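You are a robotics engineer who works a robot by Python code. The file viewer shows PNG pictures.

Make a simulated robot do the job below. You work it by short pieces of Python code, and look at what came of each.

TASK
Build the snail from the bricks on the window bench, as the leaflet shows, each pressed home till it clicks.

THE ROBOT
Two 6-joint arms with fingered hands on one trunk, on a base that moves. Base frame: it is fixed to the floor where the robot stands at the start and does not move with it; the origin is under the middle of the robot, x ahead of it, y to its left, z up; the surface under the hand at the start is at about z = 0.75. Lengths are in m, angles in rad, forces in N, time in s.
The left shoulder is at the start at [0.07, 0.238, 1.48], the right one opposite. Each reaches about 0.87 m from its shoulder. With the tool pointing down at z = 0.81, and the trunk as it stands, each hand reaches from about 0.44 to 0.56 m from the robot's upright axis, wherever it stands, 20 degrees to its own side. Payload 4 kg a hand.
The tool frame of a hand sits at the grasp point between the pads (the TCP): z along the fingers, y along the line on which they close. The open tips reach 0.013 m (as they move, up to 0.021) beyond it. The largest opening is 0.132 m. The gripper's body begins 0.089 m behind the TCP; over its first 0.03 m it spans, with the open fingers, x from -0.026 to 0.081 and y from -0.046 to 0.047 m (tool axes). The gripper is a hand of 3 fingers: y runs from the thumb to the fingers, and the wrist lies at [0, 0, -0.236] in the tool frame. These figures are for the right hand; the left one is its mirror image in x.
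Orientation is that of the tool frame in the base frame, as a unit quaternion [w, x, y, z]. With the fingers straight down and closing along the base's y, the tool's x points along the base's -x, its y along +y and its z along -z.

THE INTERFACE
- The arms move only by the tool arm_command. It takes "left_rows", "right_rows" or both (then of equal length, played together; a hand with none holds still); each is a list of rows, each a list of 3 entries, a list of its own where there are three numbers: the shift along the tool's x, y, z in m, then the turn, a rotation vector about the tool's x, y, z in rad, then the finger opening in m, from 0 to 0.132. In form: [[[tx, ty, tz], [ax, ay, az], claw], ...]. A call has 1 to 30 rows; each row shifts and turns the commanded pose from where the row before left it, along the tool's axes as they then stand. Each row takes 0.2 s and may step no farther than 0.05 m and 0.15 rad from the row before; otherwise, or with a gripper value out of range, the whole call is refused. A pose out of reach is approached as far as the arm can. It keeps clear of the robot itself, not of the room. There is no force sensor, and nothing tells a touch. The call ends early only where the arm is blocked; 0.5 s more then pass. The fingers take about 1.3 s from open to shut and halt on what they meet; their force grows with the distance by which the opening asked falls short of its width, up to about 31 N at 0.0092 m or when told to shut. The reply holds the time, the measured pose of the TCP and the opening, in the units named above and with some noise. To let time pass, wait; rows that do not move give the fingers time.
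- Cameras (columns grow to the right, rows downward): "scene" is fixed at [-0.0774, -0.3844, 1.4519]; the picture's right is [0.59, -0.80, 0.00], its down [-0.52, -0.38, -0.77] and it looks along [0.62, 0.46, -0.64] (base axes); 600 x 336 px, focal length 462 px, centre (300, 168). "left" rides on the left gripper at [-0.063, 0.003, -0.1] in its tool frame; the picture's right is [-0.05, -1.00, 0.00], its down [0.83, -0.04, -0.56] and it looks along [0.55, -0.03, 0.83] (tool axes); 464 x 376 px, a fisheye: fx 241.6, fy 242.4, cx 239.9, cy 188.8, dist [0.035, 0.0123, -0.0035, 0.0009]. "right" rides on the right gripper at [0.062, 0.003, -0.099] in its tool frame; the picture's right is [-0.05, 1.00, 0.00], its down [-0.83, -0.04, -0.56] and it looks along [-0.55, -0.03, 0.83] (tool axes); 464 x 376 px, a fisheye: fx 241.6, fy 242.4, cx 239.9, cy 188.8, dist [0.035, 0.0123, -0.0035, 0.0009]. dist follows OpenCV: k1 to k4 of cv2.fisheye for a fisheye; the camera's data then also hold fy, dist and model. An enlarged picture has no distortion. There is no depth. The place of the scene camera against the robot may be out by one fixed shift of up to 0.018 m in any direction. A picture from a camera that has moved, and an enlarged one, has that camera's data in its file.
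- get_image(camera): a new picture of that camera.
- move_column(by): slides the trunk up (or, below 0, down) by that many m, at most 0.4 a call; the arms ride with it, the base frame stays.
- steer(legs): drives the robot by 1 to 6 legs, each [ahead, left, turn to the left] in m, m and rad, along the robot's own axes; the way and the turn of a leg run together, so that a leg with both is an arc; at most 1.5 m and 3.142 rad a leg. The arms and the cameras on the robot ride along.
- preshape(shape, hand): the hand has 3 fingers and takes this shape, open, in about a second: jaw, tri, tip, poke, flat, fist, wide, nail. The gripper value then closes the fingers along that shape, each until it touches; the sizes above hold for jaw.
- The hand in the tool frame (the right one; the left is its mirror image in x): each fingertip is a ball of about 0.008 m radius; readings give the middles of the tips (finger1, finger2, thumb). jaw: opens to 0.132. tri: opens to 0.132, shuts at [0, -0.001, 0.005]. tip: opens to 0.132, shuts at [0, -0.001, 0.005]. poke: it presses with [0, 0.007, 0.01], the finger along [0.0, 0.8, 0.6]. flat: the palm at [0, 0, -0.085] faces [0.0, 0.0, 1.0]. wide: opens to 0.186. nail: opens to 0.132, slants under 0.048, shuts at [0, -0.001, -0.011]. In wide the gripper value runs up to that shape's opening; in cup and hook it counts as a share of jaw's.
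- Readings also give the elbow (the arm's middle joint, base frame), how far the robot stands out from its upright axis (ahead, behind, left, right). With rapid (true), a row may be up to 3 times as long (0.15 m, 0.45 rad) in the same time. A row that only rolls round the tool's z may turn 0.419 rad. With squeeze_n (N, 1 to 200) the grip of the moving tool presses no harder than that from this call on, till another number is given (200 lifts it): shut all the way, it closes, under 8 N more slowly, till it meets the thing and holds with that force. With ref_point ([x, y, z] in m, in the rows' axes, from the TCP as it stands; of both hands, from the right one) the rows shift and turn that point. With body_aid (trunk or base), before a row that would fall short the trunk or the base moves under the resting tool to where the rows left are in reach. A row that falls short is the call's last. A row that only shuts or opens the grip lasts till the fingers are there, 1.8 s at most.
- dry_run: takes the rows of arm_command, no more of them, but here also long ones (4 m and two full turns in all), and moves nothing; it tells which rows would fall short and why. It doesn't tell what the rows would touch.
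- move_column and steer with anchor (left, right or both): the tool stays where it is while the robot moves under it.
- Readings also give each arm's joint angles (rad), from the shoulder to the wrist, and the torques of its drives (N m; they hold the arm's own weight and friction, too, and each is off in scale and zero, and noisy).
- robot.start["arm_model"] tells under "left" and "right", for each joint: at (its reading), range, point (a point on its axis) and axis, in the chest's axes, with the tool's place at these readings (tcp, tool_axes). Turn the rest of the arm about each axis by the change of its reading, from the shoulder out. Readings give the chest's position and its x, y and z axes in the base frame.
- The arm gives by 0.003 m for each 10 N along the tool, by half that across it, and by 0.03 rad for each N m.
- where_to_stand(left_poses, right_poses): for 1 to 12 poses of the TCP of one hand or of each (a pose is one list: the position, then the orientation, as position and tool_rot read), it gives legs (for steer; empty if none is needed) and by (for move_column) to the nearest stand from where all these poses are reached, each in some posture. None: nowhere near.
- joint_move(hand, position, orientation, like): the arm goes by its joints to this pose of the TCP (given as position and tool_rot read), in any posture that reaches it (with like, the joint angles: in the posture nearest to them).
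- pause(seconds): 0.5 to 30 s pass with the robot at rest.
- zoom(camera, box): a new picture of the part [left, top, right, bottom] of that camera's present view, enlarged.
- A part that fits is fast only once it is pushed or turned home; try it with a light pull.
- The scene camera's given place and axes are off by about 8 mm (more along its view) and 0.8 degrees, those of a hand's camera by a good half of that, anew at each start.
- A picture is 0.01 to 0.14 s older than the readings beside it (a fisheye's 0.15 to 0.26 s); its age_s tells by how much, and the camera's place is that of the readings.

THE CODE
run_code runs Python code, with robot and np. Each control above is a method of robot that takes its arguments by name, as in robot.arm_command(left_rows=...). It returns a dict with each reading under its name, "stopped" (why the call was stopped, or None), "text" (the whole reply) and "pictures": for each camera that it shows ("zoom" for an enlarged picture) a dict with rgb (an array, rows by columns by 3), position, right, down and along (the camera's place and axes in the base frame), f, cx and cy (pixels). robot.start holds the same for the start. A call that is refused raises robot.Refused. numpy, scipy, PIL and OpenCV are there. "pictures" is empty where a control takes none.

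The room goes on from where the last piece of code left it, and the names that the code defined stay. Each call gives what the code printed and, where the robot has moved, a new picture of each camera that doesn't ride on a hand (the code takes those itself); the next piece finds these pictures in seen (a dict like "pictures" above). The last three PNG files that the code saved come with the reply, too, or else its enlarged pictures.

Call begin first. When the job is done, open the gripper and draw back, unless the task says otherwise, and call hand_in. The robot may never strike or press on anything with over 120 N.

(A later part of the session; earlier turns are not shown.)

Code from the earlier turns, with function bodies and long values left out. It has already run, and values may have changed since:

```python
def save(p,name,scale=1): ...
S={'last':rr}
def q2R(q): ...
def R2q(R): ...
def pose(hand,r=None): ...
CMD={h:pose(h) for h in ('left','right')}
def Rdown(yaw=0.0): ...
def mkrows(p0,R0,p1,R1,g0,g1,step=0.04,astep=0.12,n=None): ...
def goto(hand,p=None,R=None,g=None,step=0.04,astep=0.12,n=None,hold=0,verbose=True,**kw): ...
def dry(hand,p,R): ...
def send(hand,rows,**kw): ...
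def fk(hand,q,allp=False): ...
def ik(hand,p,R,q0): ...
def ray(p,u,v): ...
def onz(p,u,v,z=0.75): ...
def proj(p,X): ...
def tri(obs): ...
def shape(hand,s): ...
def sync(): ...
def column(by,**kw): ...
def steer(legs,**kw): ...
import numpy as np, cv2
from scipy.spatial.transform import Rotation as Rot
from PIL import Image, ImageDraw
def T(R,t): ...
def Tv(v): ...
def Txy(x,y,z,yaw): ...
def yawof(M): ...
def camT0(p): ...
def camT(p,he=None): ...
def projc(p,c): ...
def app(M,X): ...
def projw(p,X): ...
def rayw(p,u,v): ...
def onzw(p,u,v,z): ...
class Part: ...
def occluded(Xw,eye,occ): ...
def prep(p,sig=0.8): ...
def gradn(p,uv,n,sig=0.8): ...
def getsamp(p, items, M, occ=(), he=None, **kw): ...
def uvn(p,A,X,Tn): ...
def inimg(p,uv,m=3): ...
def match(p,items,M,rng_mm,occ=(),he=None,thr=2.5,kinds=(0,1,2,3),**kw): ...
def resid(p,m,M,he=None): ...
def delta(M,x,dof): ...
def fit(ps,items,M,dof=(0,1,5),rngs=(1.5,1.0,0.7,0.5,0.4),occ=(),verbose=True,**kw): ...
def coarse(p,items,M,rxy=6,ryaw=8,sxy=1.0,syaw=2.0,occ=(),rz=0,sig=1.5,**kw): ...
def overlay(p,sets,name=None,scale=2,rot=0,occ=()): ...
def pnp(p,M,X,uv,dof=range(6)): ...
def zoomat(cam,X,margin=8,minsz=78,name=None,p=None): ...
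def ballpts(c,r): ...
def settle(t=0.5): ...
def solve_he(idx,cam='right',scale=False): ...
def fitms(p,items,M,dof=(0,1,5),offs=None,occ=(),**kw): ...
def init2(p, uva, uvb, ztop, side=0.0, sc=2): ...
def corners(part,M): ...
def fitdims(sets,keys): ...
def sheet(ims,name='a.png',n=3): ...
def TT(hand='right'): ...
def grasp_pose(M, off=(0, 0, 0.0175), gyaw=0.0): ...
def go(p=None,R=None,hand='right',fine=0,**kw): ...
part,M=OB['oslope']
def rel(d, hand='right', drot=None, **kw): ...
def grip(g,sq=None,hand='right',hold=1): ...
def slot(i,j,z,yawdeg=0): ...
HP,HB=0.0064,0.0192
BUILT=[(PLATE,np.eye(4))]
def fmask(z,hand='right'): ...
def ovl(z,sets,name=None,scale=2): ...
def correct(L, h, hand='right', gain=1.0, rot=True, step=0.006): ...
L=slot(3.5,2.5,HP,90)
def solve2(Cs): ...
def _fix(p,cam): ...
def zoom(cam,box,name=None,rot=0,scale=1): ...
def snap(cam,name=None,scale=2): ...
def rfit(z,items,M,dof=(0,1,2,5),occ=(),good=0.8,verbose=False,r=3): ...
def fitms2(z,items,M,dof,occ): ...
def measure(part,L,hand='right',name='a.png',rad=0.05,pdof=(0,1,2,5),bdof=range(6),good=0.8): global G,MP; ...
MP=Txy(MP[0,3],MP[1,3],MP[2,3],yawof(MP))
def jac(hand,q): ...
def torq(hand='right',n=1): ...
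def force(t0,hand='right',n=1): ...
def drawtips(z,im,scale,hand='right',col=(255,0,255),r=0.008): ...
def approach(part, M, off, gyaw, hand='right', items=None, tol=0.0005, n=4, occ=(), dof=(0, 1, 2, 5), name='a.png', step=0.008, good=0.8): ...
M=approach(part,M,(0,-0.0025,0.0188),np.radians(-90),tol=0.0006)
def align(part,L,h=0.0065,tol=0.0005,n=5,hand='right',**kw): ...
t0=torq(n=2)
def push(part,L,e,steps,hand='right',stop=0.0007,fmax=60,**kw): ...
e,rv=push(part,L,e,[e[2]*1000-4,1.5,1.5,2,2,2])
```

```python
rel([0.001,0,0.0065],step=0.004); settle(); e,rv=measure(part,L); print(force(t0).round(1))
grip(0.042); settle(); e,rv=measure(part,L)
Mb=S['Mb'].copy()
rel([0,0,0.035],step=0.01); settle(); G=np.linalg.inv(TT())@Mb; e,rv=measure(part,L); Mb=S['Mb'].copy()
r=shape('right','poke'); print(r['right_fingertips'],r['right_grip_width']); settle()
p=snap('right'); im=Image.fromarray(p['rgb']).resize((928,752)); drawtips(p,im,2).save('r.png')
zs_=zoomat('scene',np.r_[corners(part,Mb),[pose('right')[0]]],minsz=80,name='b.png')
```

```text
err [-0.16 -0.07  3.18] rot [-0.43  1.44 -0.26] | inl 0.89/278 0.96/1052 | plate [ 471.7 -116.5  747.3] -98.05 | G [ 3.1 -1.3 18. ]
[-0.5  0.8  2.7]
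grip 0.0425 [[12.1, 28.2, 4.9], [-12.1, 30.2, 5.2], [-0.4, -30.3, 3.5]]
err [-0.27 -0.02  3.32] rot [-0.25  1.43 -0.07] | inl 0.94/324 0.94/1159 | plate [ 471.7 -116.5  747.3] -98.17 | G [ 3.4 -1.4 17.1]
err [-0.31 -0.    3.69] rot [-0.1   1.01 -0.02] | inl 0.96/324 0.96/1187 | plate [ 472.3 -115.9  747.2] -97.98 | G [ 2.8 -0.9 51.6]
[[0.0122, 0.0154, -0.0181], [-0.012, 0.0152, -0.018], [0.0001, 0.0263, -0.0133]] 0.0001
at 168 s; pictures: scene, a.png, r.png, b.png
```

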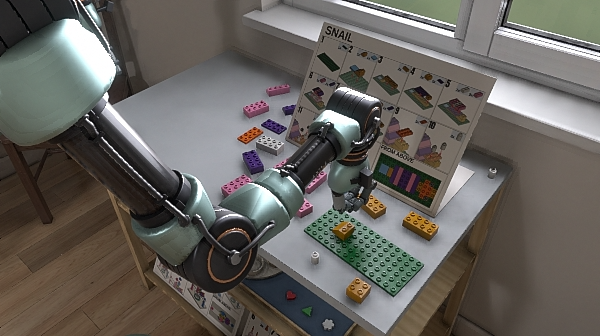

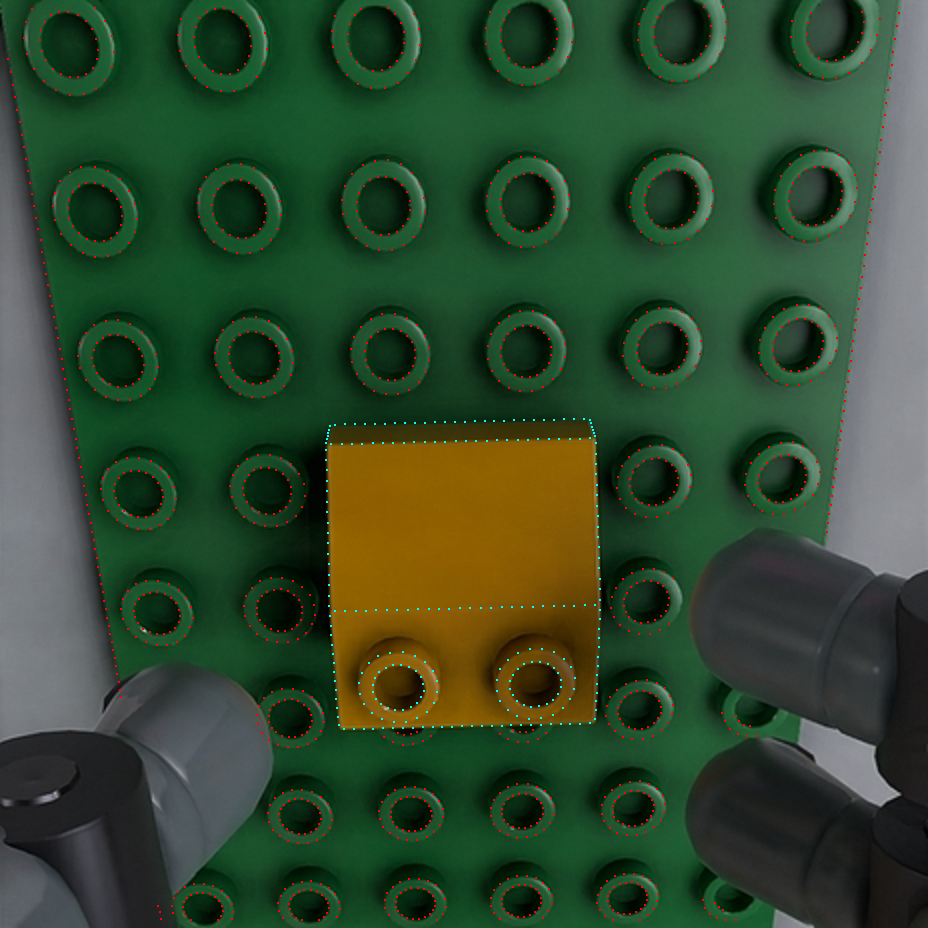

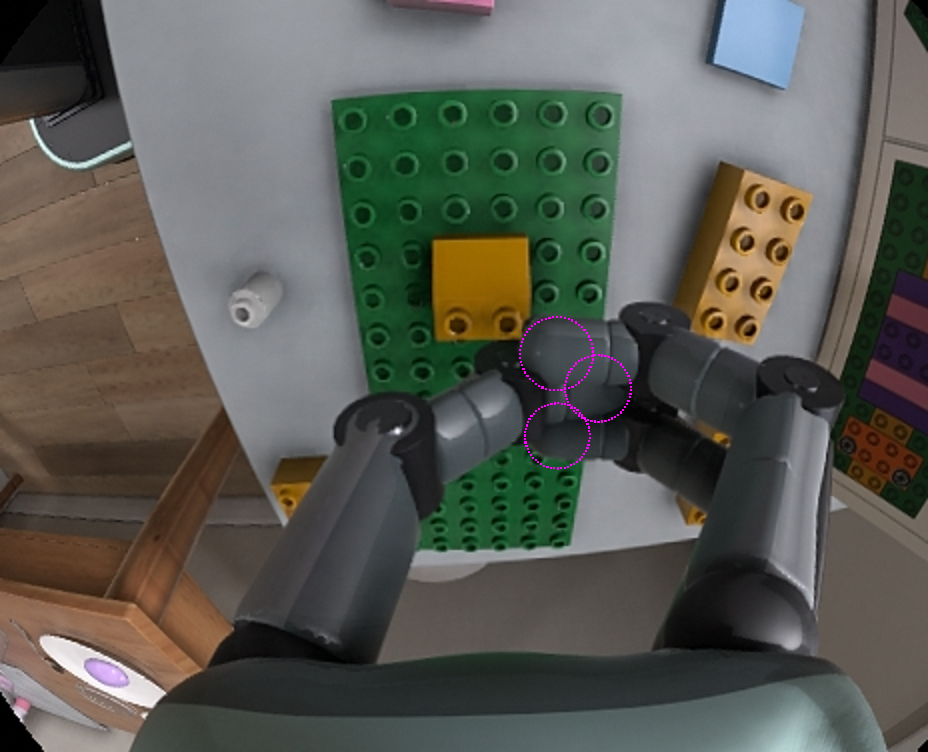

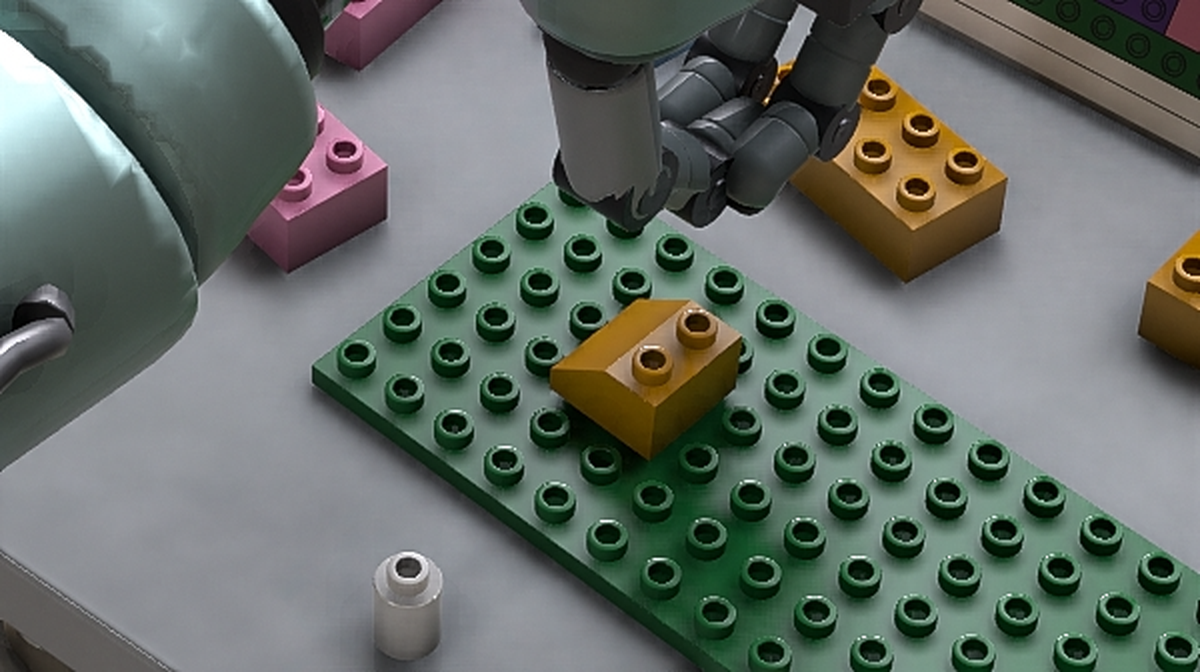

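```python
rel([0,0,0.02]); 
r=grip(0.132,200,hold=2); r=settle()
p=snap('right'); im=Image.fromarray(p['rgb']).resize((928,752)); drawtips(p,im,2).save('r.png')
zs_=zoomat('scene',np.r_[corners(part,Mb),[pose('right')[0]]],minsz=80,name='b.png')
```

```text
grip 0.0001 [[12.0, 15.8, -19.4], [-11.3, 16.7, -19.8], [-0.5, 26.7, -16.9]]
at 175 s; pictures: scene, r.png, b.png
```

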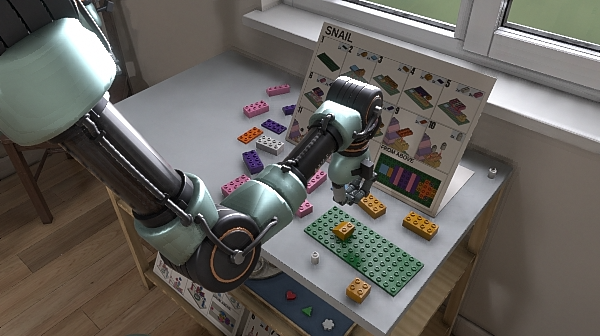

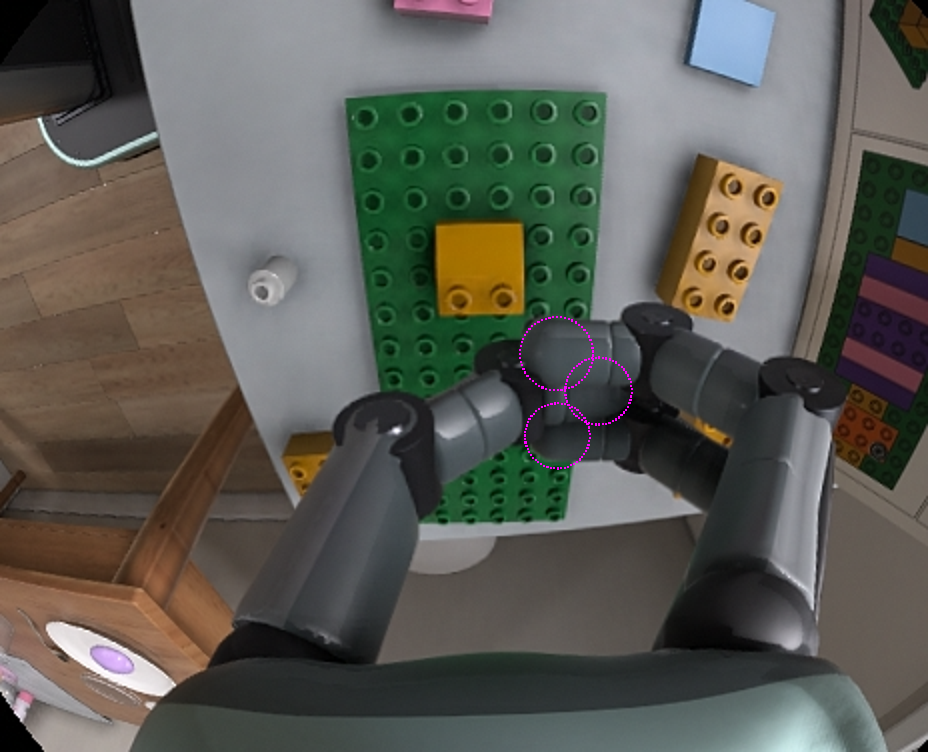

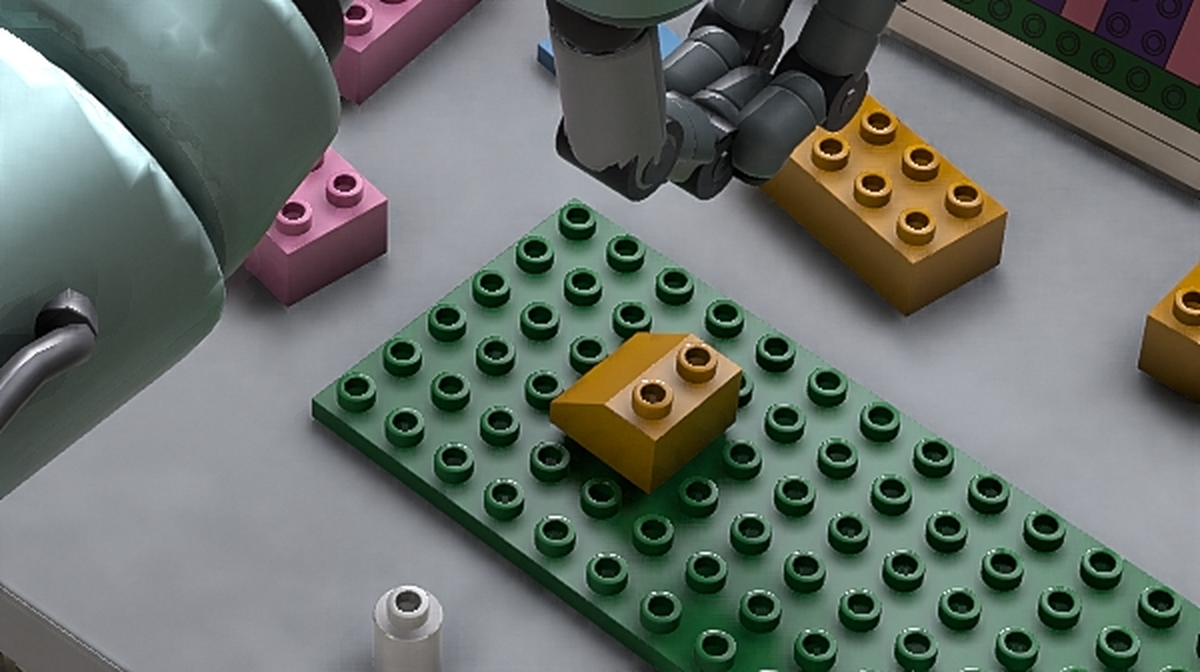

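```python
KN=np.array([0,0.007,0.010])
def pmask(z,hand='right'):
    h,w=z['rgb'].shape[:2]; m=np.zeros((h,w),np.uint8); A=np.linalg.inv(camT(z))@TT(hand)
    segs=[((0,-0.03,-0.085),(0,-0.024,-0.012),.013),((0,-0.024,-0.012),(0,0.007,-0.001),.012),((0,0.007,-0.001),(0,0.026,-0.015),.012)]
    for x in (.012,-.012): segs+=[((x,.016,-.019),(x,.04,-.018),.011),((x,.04,-.018),(x,.058,-.04),.012),((x,.058,-.04),(x,.04,-.085),.012)]
    for P0,P1,rad in segs:
        P0=np.array(P0);P1=np.array(P1)
        for t in np.linspace(0,1,12):
            c=app(A,P0+t*(P1-P0))[0]; d=c/np.linalg.norm(c); e1=np.cross(d,[0,1,0]); e1/=np.linalg.norm(e1); e2=np.cross(d,e1)
            an=np.linspace(0,6.28,16); Q=c+rad*(np.cos(an)[:,None]*e1+np.sin(an)[:,None]*e2)
            if Q[:,2].min()>0.01: cv2.fillConvexPoly(m,np.clip(projc(z,Q),-5000,5000).round().astype(np.int32),1)
    z['mask']=m>0; return z
fmask_jaw=fmask
def fmask(z,hand='right'):
    return pmask(z,hand) if S['last'][hand+'_shape']=='poke' else fmask_jaw(z,hand)
def look(part,L,E=None,hand='right',**kw):
    # measure a part that sits on the model (not held); E = its guessed pose in the plate frame
    global G
    if E is None: E=S.get('E',L)
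    G=np.linalg.inv(TT(hand))@MP@E
    e,rv=measure(part,L,hand,**kw); S['E']=np.linalg.inv(MP)@S['Mb']; return e,rv
S['E']=L@Txy(0,0,0.0034,0)
e,rv=look(part,L)
Rt=Rdown(yawof(MP))
pt=app(MP@S['E'],[0,-0.008,HB+0.0045])[0]
go(pt-Rt@KN+[0,0,0.006],Rt,step=0.012); settle()
e,rv=look(part,L)
pt=app(MP@S['E'],[0,-0.008,HB+0.0045])[0]; d=pt-app(TT(),KN)[0]; print(d*1000)
rel(d+[0,0,0.003]); settle(); e,rv=look(part,L)
pt=app(MP@S['E'],[0,-0.008,HB+0.0045])[0]; d=pt-app(TT(),KN)[0]; print(d*1000)
t0=torq(n=2)
zs_=zoomat('scene',np.r_[corners(part,Mb),[pose('right')[0]]],minsz=70,name='b.png')
```

```text
err [-0.32  0.05  4.14] rot [-0.    0.77  0.06] | inl 0.97/314 0.98/999 | plate [ 472.2 -117.6  747.6] -98.17 | G [ 2.4 -1.2 70.9]
right at [ 0.4703 -0.0757  0.7966] err mm [-0.7  1.4 -1.1] rot err [ 0.003  0.003 -0.   ] grip 0.0001 t 175.8
err [-1.23  0.24  7.7 ] rot [-0.37 -0.67 -0.03] | inl 0.85/148 0.97/858 | plate [ 470.8 -116.9  746.7] -98.22 | G [ 8.3  6.6 36.1]
[-0.2301  0.6112 -2.2461]
err [-0.16 -0.03  3.84] rot [-0.17 -0.15  0.01] | inl 0.93/152 0.97/846 | plate [ 471.5 -116.5  747.5] -98.23 | G [ 6.7  6.9 40.1]
[-0.2722 -1.1119 -6.4007]
at 178 s; pictures: scene, a.png, b.png
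```

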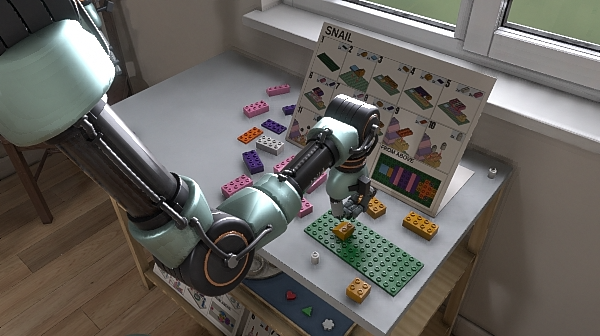

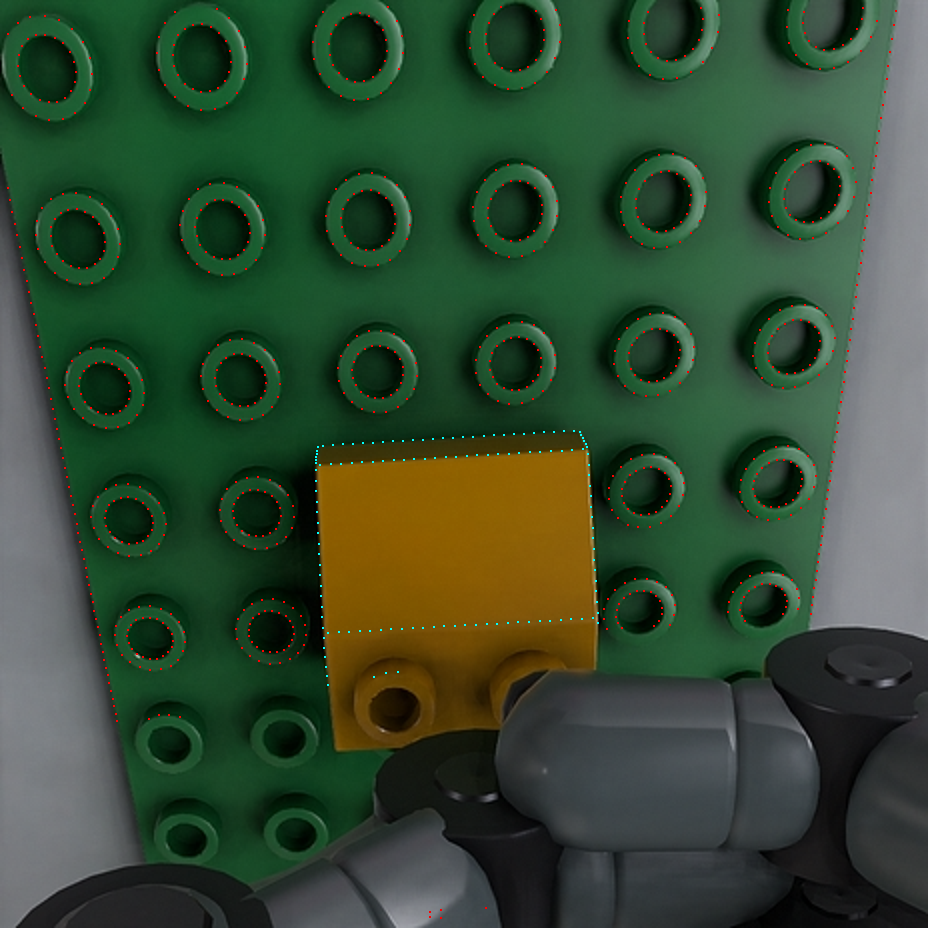

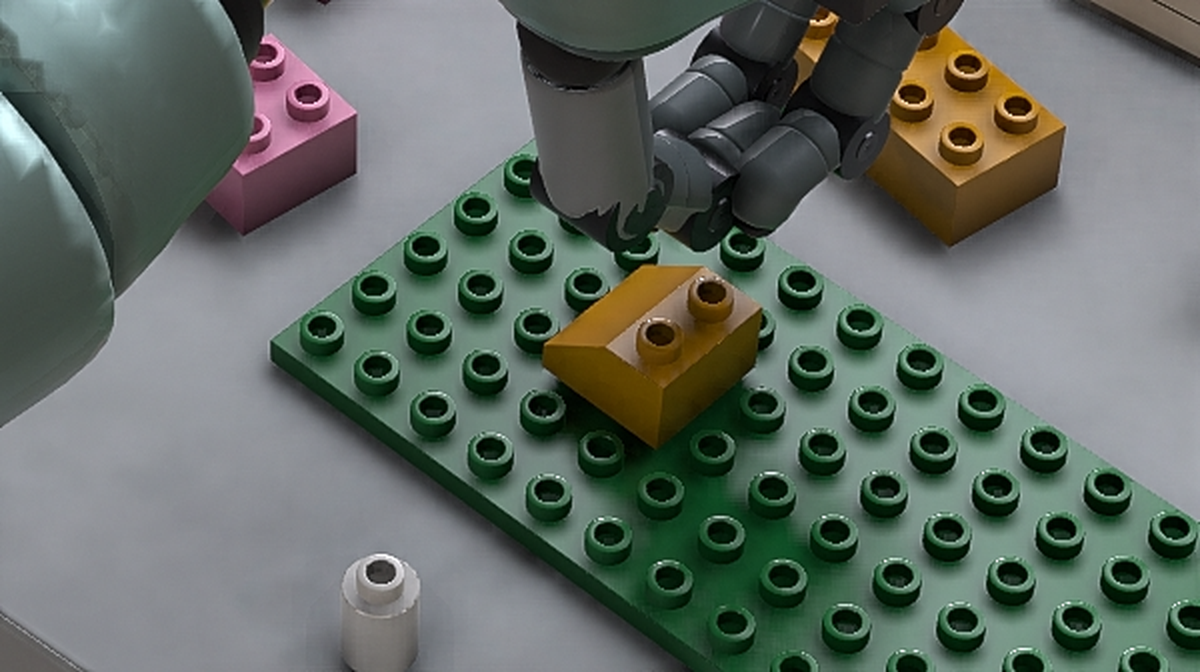

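```python
rel([0,-0.001,-0.006]); settle()
for k in range(10):
    F=force(t0); d=np.array([0,0,-0.002]); 
    if F[2]>4: d[:2]+=np.clip(F[:2],-5,5)*0.0005
    rel(d); settle(); e,rv=look(part,L,bdof=(2,3,4)); F=force(t0); print('    F',F.round(1),'knuckle in part',np.round(app(np.linalg.inv(S['Mb'])@TT(),KN)[0]*1000,1))
    if e[2]<0.0005 or F[2]>25: break
zs_=zoomat('scene',np.r_[corners(part,Mb),[pose('right')[0]]],minsz=70,name='b.png')
```

```text
err [-0.32  0.16  4.24] rot [0.54 0.04 0.03] | inl 0.90/135 0.96/863 | plate [ 471.3 -117.7  747.4] -98.25 | G [ 8.3  7.4 32. ]
    F [ 0.2  0.4 -0.6] knuckle in part [-0.2 -8.3 22. ]
err [0.14 0.39 2.95] rot [ 1.41 -0.21  0.04] | inl 0.84/131 0.94/843 | plate [ 471.1 -117.2  747.7] -98.25 | G [ 7.5  8.2 31.6]
    F [ 0.1  0.5 -0.7] knuckle in part [-0.6 -7.6 21.6]
err [-0.03  0.57  3.49] rot [ 2.18 -0.3   1.06] | inl 0.92/132 0.95/832 | plate [ 471.4 -116.8  748.2] -98.27 | G [ 8.6  7.5 29.2]
    F [-0.   0.4 -0.6] knuckle in part [ 0.  -8.7 19.2]
err [-0.11  0.64  3.71] rot [ 2.42 -0.26  1.04] | inl 0.92/119 0.93/871 | plate [ 470.8 -117.4  746.5] -98.25 | G [ 8.6  8.  26.2]
    F [ 0.1  0.3 -1.4] knuckle in part [-0.4 -8.7 16.2]
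err [0.03 0.57 3.39] rot [ 2.25 -0.42  1.06] | inl 0.95/111 0.94/808 | plate [ 471.4 -116.3  748.2] -98.27 | G [ 8.1  7.  24.9]
    F [-0.1  0.   0.4] knuckle in part [ 0.4 -8.3 14.8]
err [0.37 0.23 2.24] rot [ 1.32 -0.27  1.06] | inl 0.93/107 0.93/841 | plate [ 470.8 -116.5  747.4] -98.27 | G [ 8.   6.5 24.2]
    F [-0.2  0.2  0.5] knuckle in part [ 0.7 -8.1 14.1]
err [0.31 0.44 2.5 ] rot [ 2.05 -0.37  1.05] | inl 0.85/104 0.93/834 | plate [ 472.1 -116.5  747.5] -98.26 | G [ 7.9  7.2 22.2]
    F [ 0.2  0.6 -1.1] knuckle in part [ 0.1 -8.  12.2]
err [0.39 0.2  2.49] rot [ 0.86 -0.75  0.08] | inl 0.87/102 0.92/834 | plate [ 471.3 -117.4  747.2] -98.27 | G [ 8.2  6.7 20.5]
    F [ 0.   0.3 -0.6] knuckle in part [ 0.5 -8.3 10.4]
err [ 0.9  -0.14  0.82] rot [ 0.32 -0.32  0.06] | inl 0.82/100 0.90/814 | plate [ 471.7 -117.   748. ] -98.25 | G [ 7.1  7.  20.3]
    F [ 0.3  0.3 -1. ] knuckle in part [ 0.1 -7.2 10.3]
err [ 1.29 -0.16 -0.38] rot [ 0.68 -0.15  0.06] | inl 0.80/100 0.89/826 | plate [ 471.8 -116.6  747.3] -98.25 | G [ 7.1  6.7 20. ]
    F [ 0.2 -0.   0.6] knuckle in part [ 0.4 -7.1  9.9]
at 189 s; pictures: scene, a.png, b.png
```

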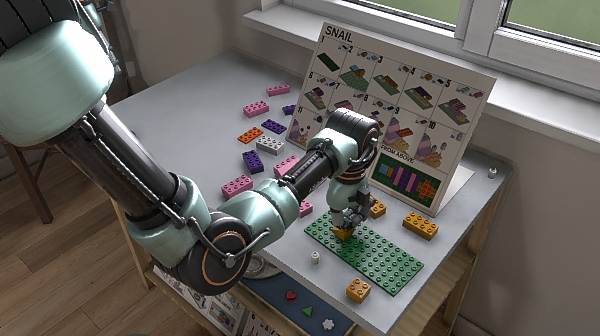

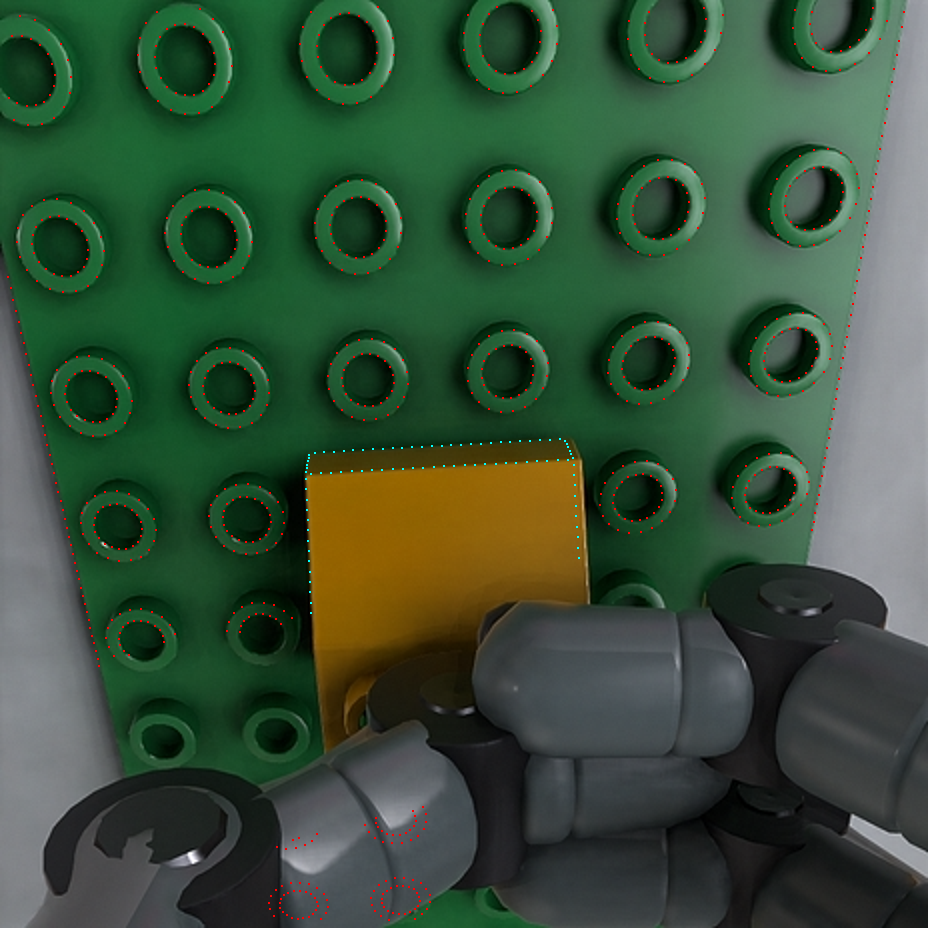

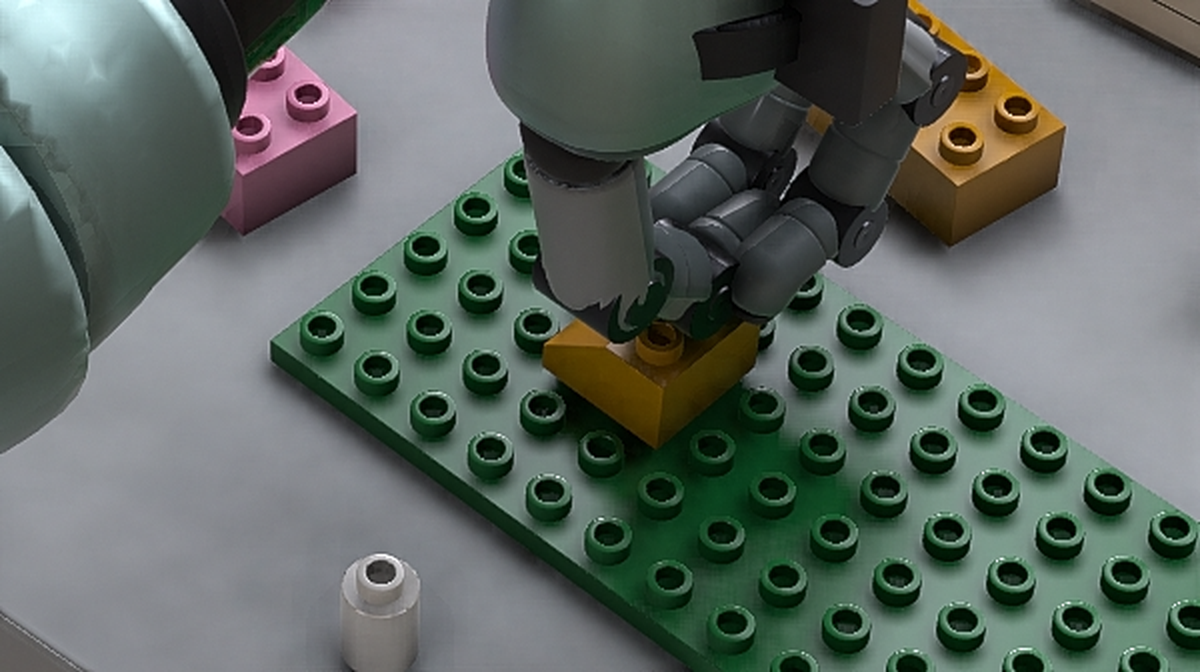

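```python
def look(part,L,E=None,hand='right',bdof=range(6),name='a.png',rad=0.05,good=0.8,quiet=False):
    global MP
    if E is None: E=S.get('E',L)
    Mb=MP@E; p=snap(hand)
    z1=fmask(zoomat(hand,corners(part,Mb),p=p),hand)
    z2=fmask(zoomat(hand,np.r_[ballpts((MP@L)[:3,3],rad),corners(part,Mb)],p=p),hand)
    MP=rfit(z2,BUILT,MP,occ=[(part,Mb)],good=good); q2=fit.q
    Mb=rfit([z1,z2],part,MP@E,dof=bdof,good=good,occ=[(q,MP@l) for q,l in BUILT[1:]]); q1=fit.q
    E=np.linalg.inv(MP)@Mb; e=E[:3,3]-L[:3,3]; rv=Rot.from_matrix(E[:3,:3]@L[:3,:3].T).as_rotvec()
    if not quiet: print('look',np.round(e*1000,2),'rot',np.round(np.degrees(rv),2),'| inl %.2f/%d %.2f/%d'%(q1['inl'],q1['n'],q2['inl'],q2['n']),'| plate',np.round(MP[:3,3]*1000,1),round(np.degrees(yawof(MP)),2))
    if name: ovl(z2,[(BUILT,MP),(part,Mb)],name)
    S['z1'],S['z2'],S['Mb'],S['q'],S['E']=z1,z2,Mb,(q1,q2),E
    return e,rv
S['E']=L@Txy(0,0,0.0034,0)
e,rv=look(part,L,bdof=(2,3,4))
for k in range(10):
    F=force(t0); d=np.array([0,0,-0.002]); 
    if F[2]>4: d[:2]+=np.clip(F[:2],-5,5)*0.0005
    rel(d); r=settle(); e,rv=look(part,L,bdof=(2,3,4)); F=force(t0); print('    F',F.round(1),'TCP in slot',np.round(app(np.linalg.inv(MP@L)@TT(),[0,0,0])[0]*1000,1),r['right_fingertips'][2])
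    if e[2]<0.0005 or F[2]>25: break
zs_=zoomat('scene',np.r_[corners(part,Mb),[pose('right')[0]]],minsz=70,name='b.png')
```

```text
look [-0.  -0.   3.5] rot [-0.04 -0.63 -0.  ] | inl 1.00/100 0.90/828 | plate [ 471.8 -116.6  747.3] -98.25
look [-0.   -0.    3.48] rot [-1.5   0.46  0.01] | inl 1.00/100 0.91/827 | plate [ 471.8 -117.6  748.1] -98.15
    F [ 1.5 -1.2  3.9] TCP in slot [-6.2 -8.8 18.9] [-0.0008, 0.0263, -0.0166]
look [0.   0.   2.79] rot [-1.89  1.33  0.02] | inl 1.00/100 0.91/812 | plate [ 472.2 -116.5  748.4] -98.04
    F [ 1.9 -3.1  8.1] TCP in slot [-5.  -8.9 18.7] [0.0001, 0.0257, -0.0144]
look [0.   0.   2.51] rot [-2.8   1.55  0.01] | inl 1.00/100 0.91/811 | plate [ 472.1 -116.4  748.5] -98.12
    F [-0.6  0.7 11.5] TCP in slot [-4.6 -9.1 18.7] [0.0001, 0.0257, -0.0144]
look [0.  0.  2.6] rot [-2.75  1.33  0.01] | inl 1.00/100 0.90/830 | plate [ 472.  -116.4  748.3] -98.11
    F [-0.6 -0.1 14.9] TCP in slot [-4.6 -9.  18.7] [0.0001, 0.0257, -0.0144]
look [0.   0.   2.46] rot [-2.81  1.17  0.  ] | inl 1.00/100 0.91/820 | plate [ 472.1 -116.4  748.4] -98.12
    F [-1.1 -0.4 17.5] TCP in slot [-4.6 -8.9 18.5] [0.0001, 0.0257, -0.0144]
look [0.   0.   1.39] rot [-2.54 -1.66 -0.07] | inl 0.93/100 0.89/842 | plate [ 470.9 -116.3  747.4] -98.11
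    F [-0.3  1.6 22.2] TCP in slot [-4.  -7.7 17.8] [0.0001, 0.0257, -0.0144]
look [0.   0.   1.33] rot [-2.43 -1.83 -0.07] | inl 0.96/100 0.89/824 | plate [ 470.8 -116.2  747.4] -98.27
    F [-0.7  1.2 25.1] TCP in slot [-4.1 -7.7 17.7] [0.0001, 0.0257, -0.0144]
at 196 s; pictures: scene, a.png, b.png
```

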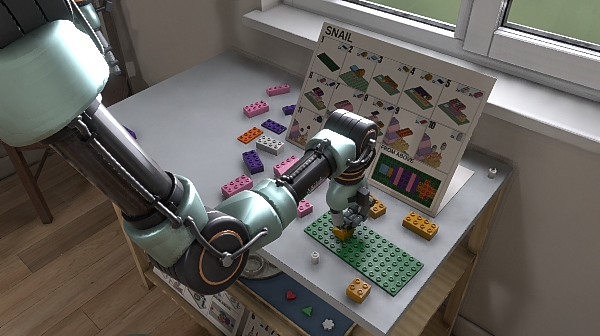

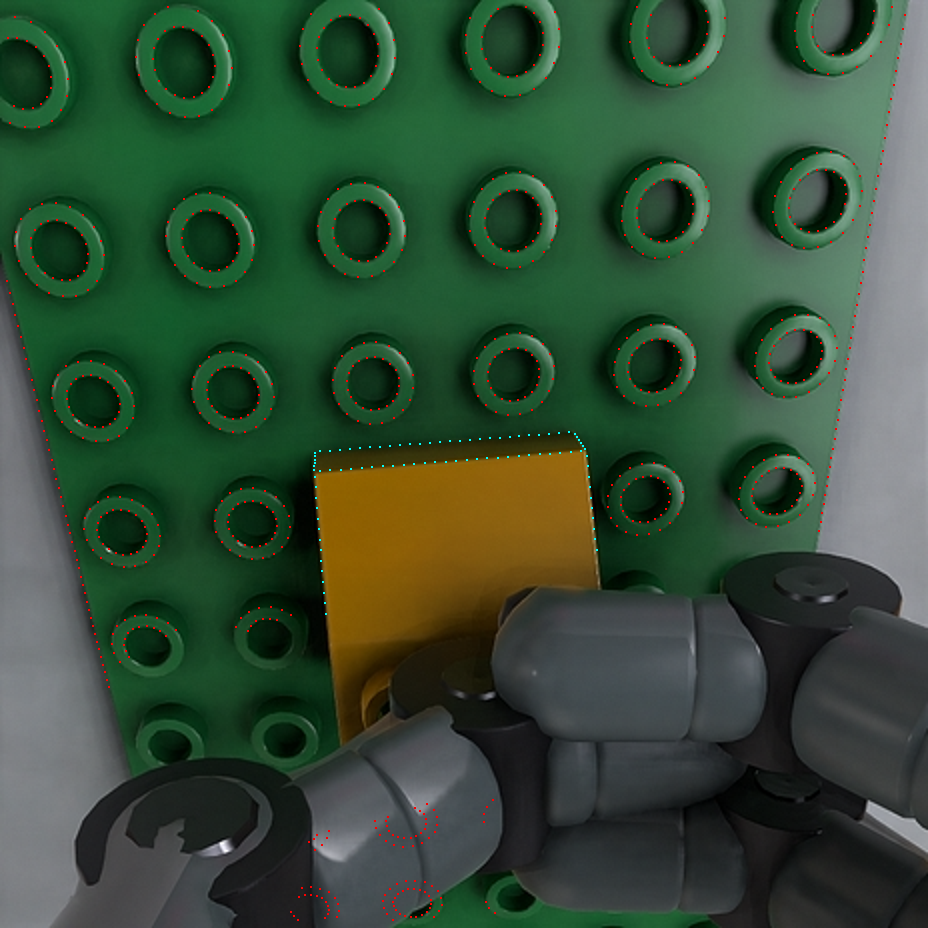

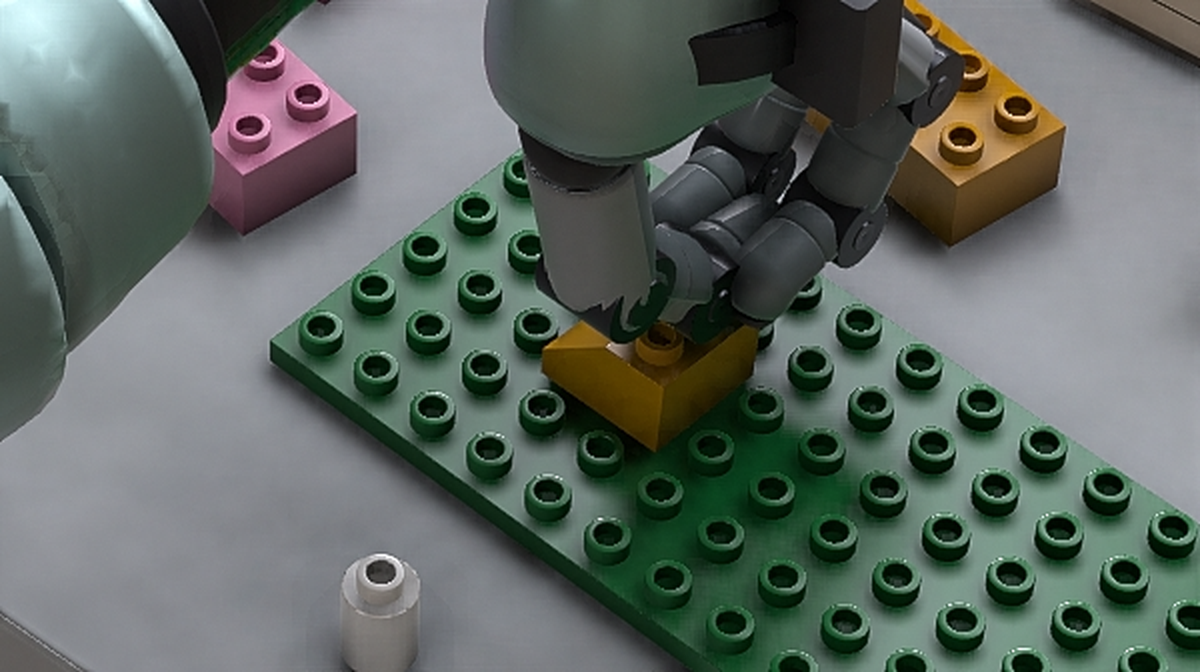

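```python
for k in range(8):
    F=force(t0); d=np.array([0,0,-0.002]); 
    if F[2]>4: d[:2]+=np.clip(F[:2],-5,5)*0.0005
    rel(d); r=settle(); e,rv=look(part,L,bdof=range(6)); F=force(t0); print('    F',F.round(1),'TCP in slot',np.round(app(np.linalg.inv(MP@L)@TT(),[0,0,0])[0]*1000,1),r['right_fingertips'][2])
    if F[2]>48: break
zs_=zoomat('scene',np.r_[corners(part,Mb),[pose('right')[0]]],minsz=70,name='b.png')
```

```text
look [-0.14 -0.18  1.75] rot [-2.69 -2.14  0.17] | inl 1.00/100 0.90/825 | plate [ 471.1 -116.3  747.2] -98.0
    F [-1.6 -2.  28.8] TCP in slot [-4.3 -7.7 17.6] [0.0001, 0.0257, -0.0144]
look [-0.16 -0.15  1.58] rot [-2.37 -2.01  0.18] | inl 1.00/100 0.90/835 | plate [ 471.  -116.3  747.4] -98.04
    F [-1.5 -0.9 32.1] TCP in slot [-4.4 -7.7 17.4] [0.0001, 0.0257, -0.0144]
look [-0.14 -0.12  1.39] rot [-1.74 -1.88  0.23] | inl 1.00/100 0.90/835 | plate [ 471.8 -117.2  747. ] -98.12
    F [-1.8  1.8 36. ] TCP in slot [-4.5 -7.8 17.2] [0.0001, 0.0257, -0.0144]
look [-0.14 -0.07  1.15] rot [-0.79 -1.89  0.26] | inl 1.00/100 0.89/827 | plate [ 471.8 -117.2  747. ] -98.25
    F [-1.7 -1.7 40.1] TCP in slot [-5.  -7.7 16.9] [0.0001, 0.0257, -0.0144]
look [-0.13 -0.08  0.86] rot [-0.35 -1.78  0.25] | inl 1.00/100 0.89/823 | plate [ 472.4 -116.8  747.3] -98.23
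    F [-1.   0.7 42.5] TCP in slot [-5.4 -7.8 16.5] [0.0006, 0.0271, -0.0163]
look [-0.15 -0.1   0.83] rot [-0.23 -1.78  0.21] | inl 1.00/98 0.90/824 | plate [ 472.5 -116.8  747.4] -98.16
    F [-1.2  0.9 46.9] TCP in slot [-5.6 -7.8 16.3] [0.0006, 0.0271, -0.0163]
look [-0.14 -0.12  0.85] rot [-0.15 -1.88  0.19] | inl 1.00/98 0.89/824 | plate [ 472.6 -116.7  747.4] -98.17
    F [-0.4 -0.8 49. ] TCP in slot [-5.8 -7.8 16.2] [0.0006, 0.0271, -0.0163]
at 203 s; pictures: scene, a.png, b.png
```

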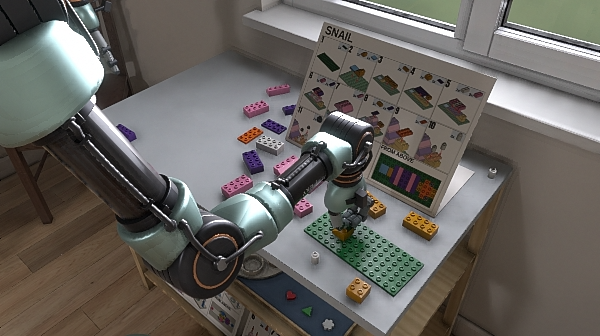

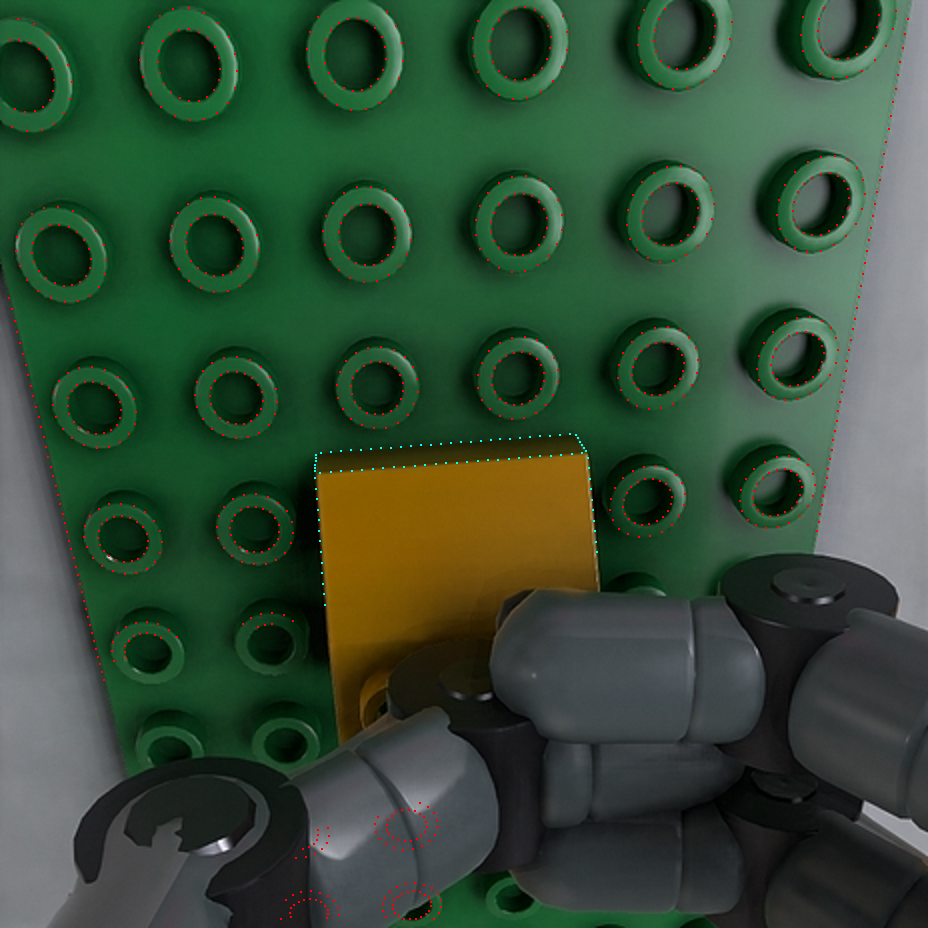

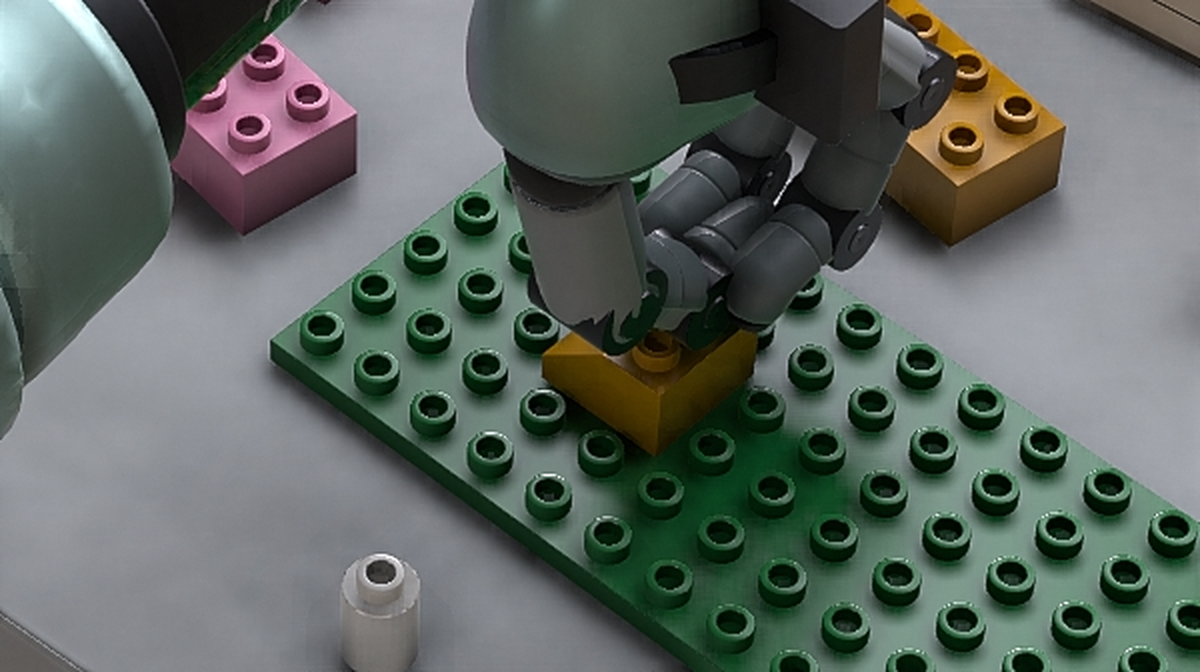

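```python
def unload(h=0.03,hand='right'):
    d=pose(hand)[0]-CMD[hand][0]
    rel(d+[0,0,0.002],hand,step=0.008); rel([0,0,h],hand,step=0.015)
print((CMD['right'][0]-pose('right')[0])*1000)
unload(0.03)
r=shape('right','jaw'); print(r['right_fingertips'])
W=MP@L; go(W[:3,3]+[0,0,0.04],Rdown(yawof(MP))); settle()
e,rv=look(part,L)
ovl(S['z1'],[(BUILT,MP),(part,S['Mb'])],'b.png')
zs_=zoomat('scene',np.r_[corners(part,Mb),[pose('right')[0]]],minsz=70,name='c.png')
```

```text
[ -6.9284  -2.0063 -25.5117]
[[0.0118, 0.0691, 0.0069], [-0.0122, 0.0726, 0.0062], [0.0004, -0.071, 0.0061]]
right at [ 0.4783 -0.0687  0.7936] err mm [-1.1  0.5 -0.2] rot err [-0.002 -0.001  0.002] grip 0.131 t 207.6
look [-0.28  0.02  0.71] rot [ 0.04 -0.67  0.21] | inl 0.95/324 0.98/1406 | plate [ 471.7 -115.9  748.1] -98.18
at 208 s; pictures: scene, a.png, b.png, c.png
```

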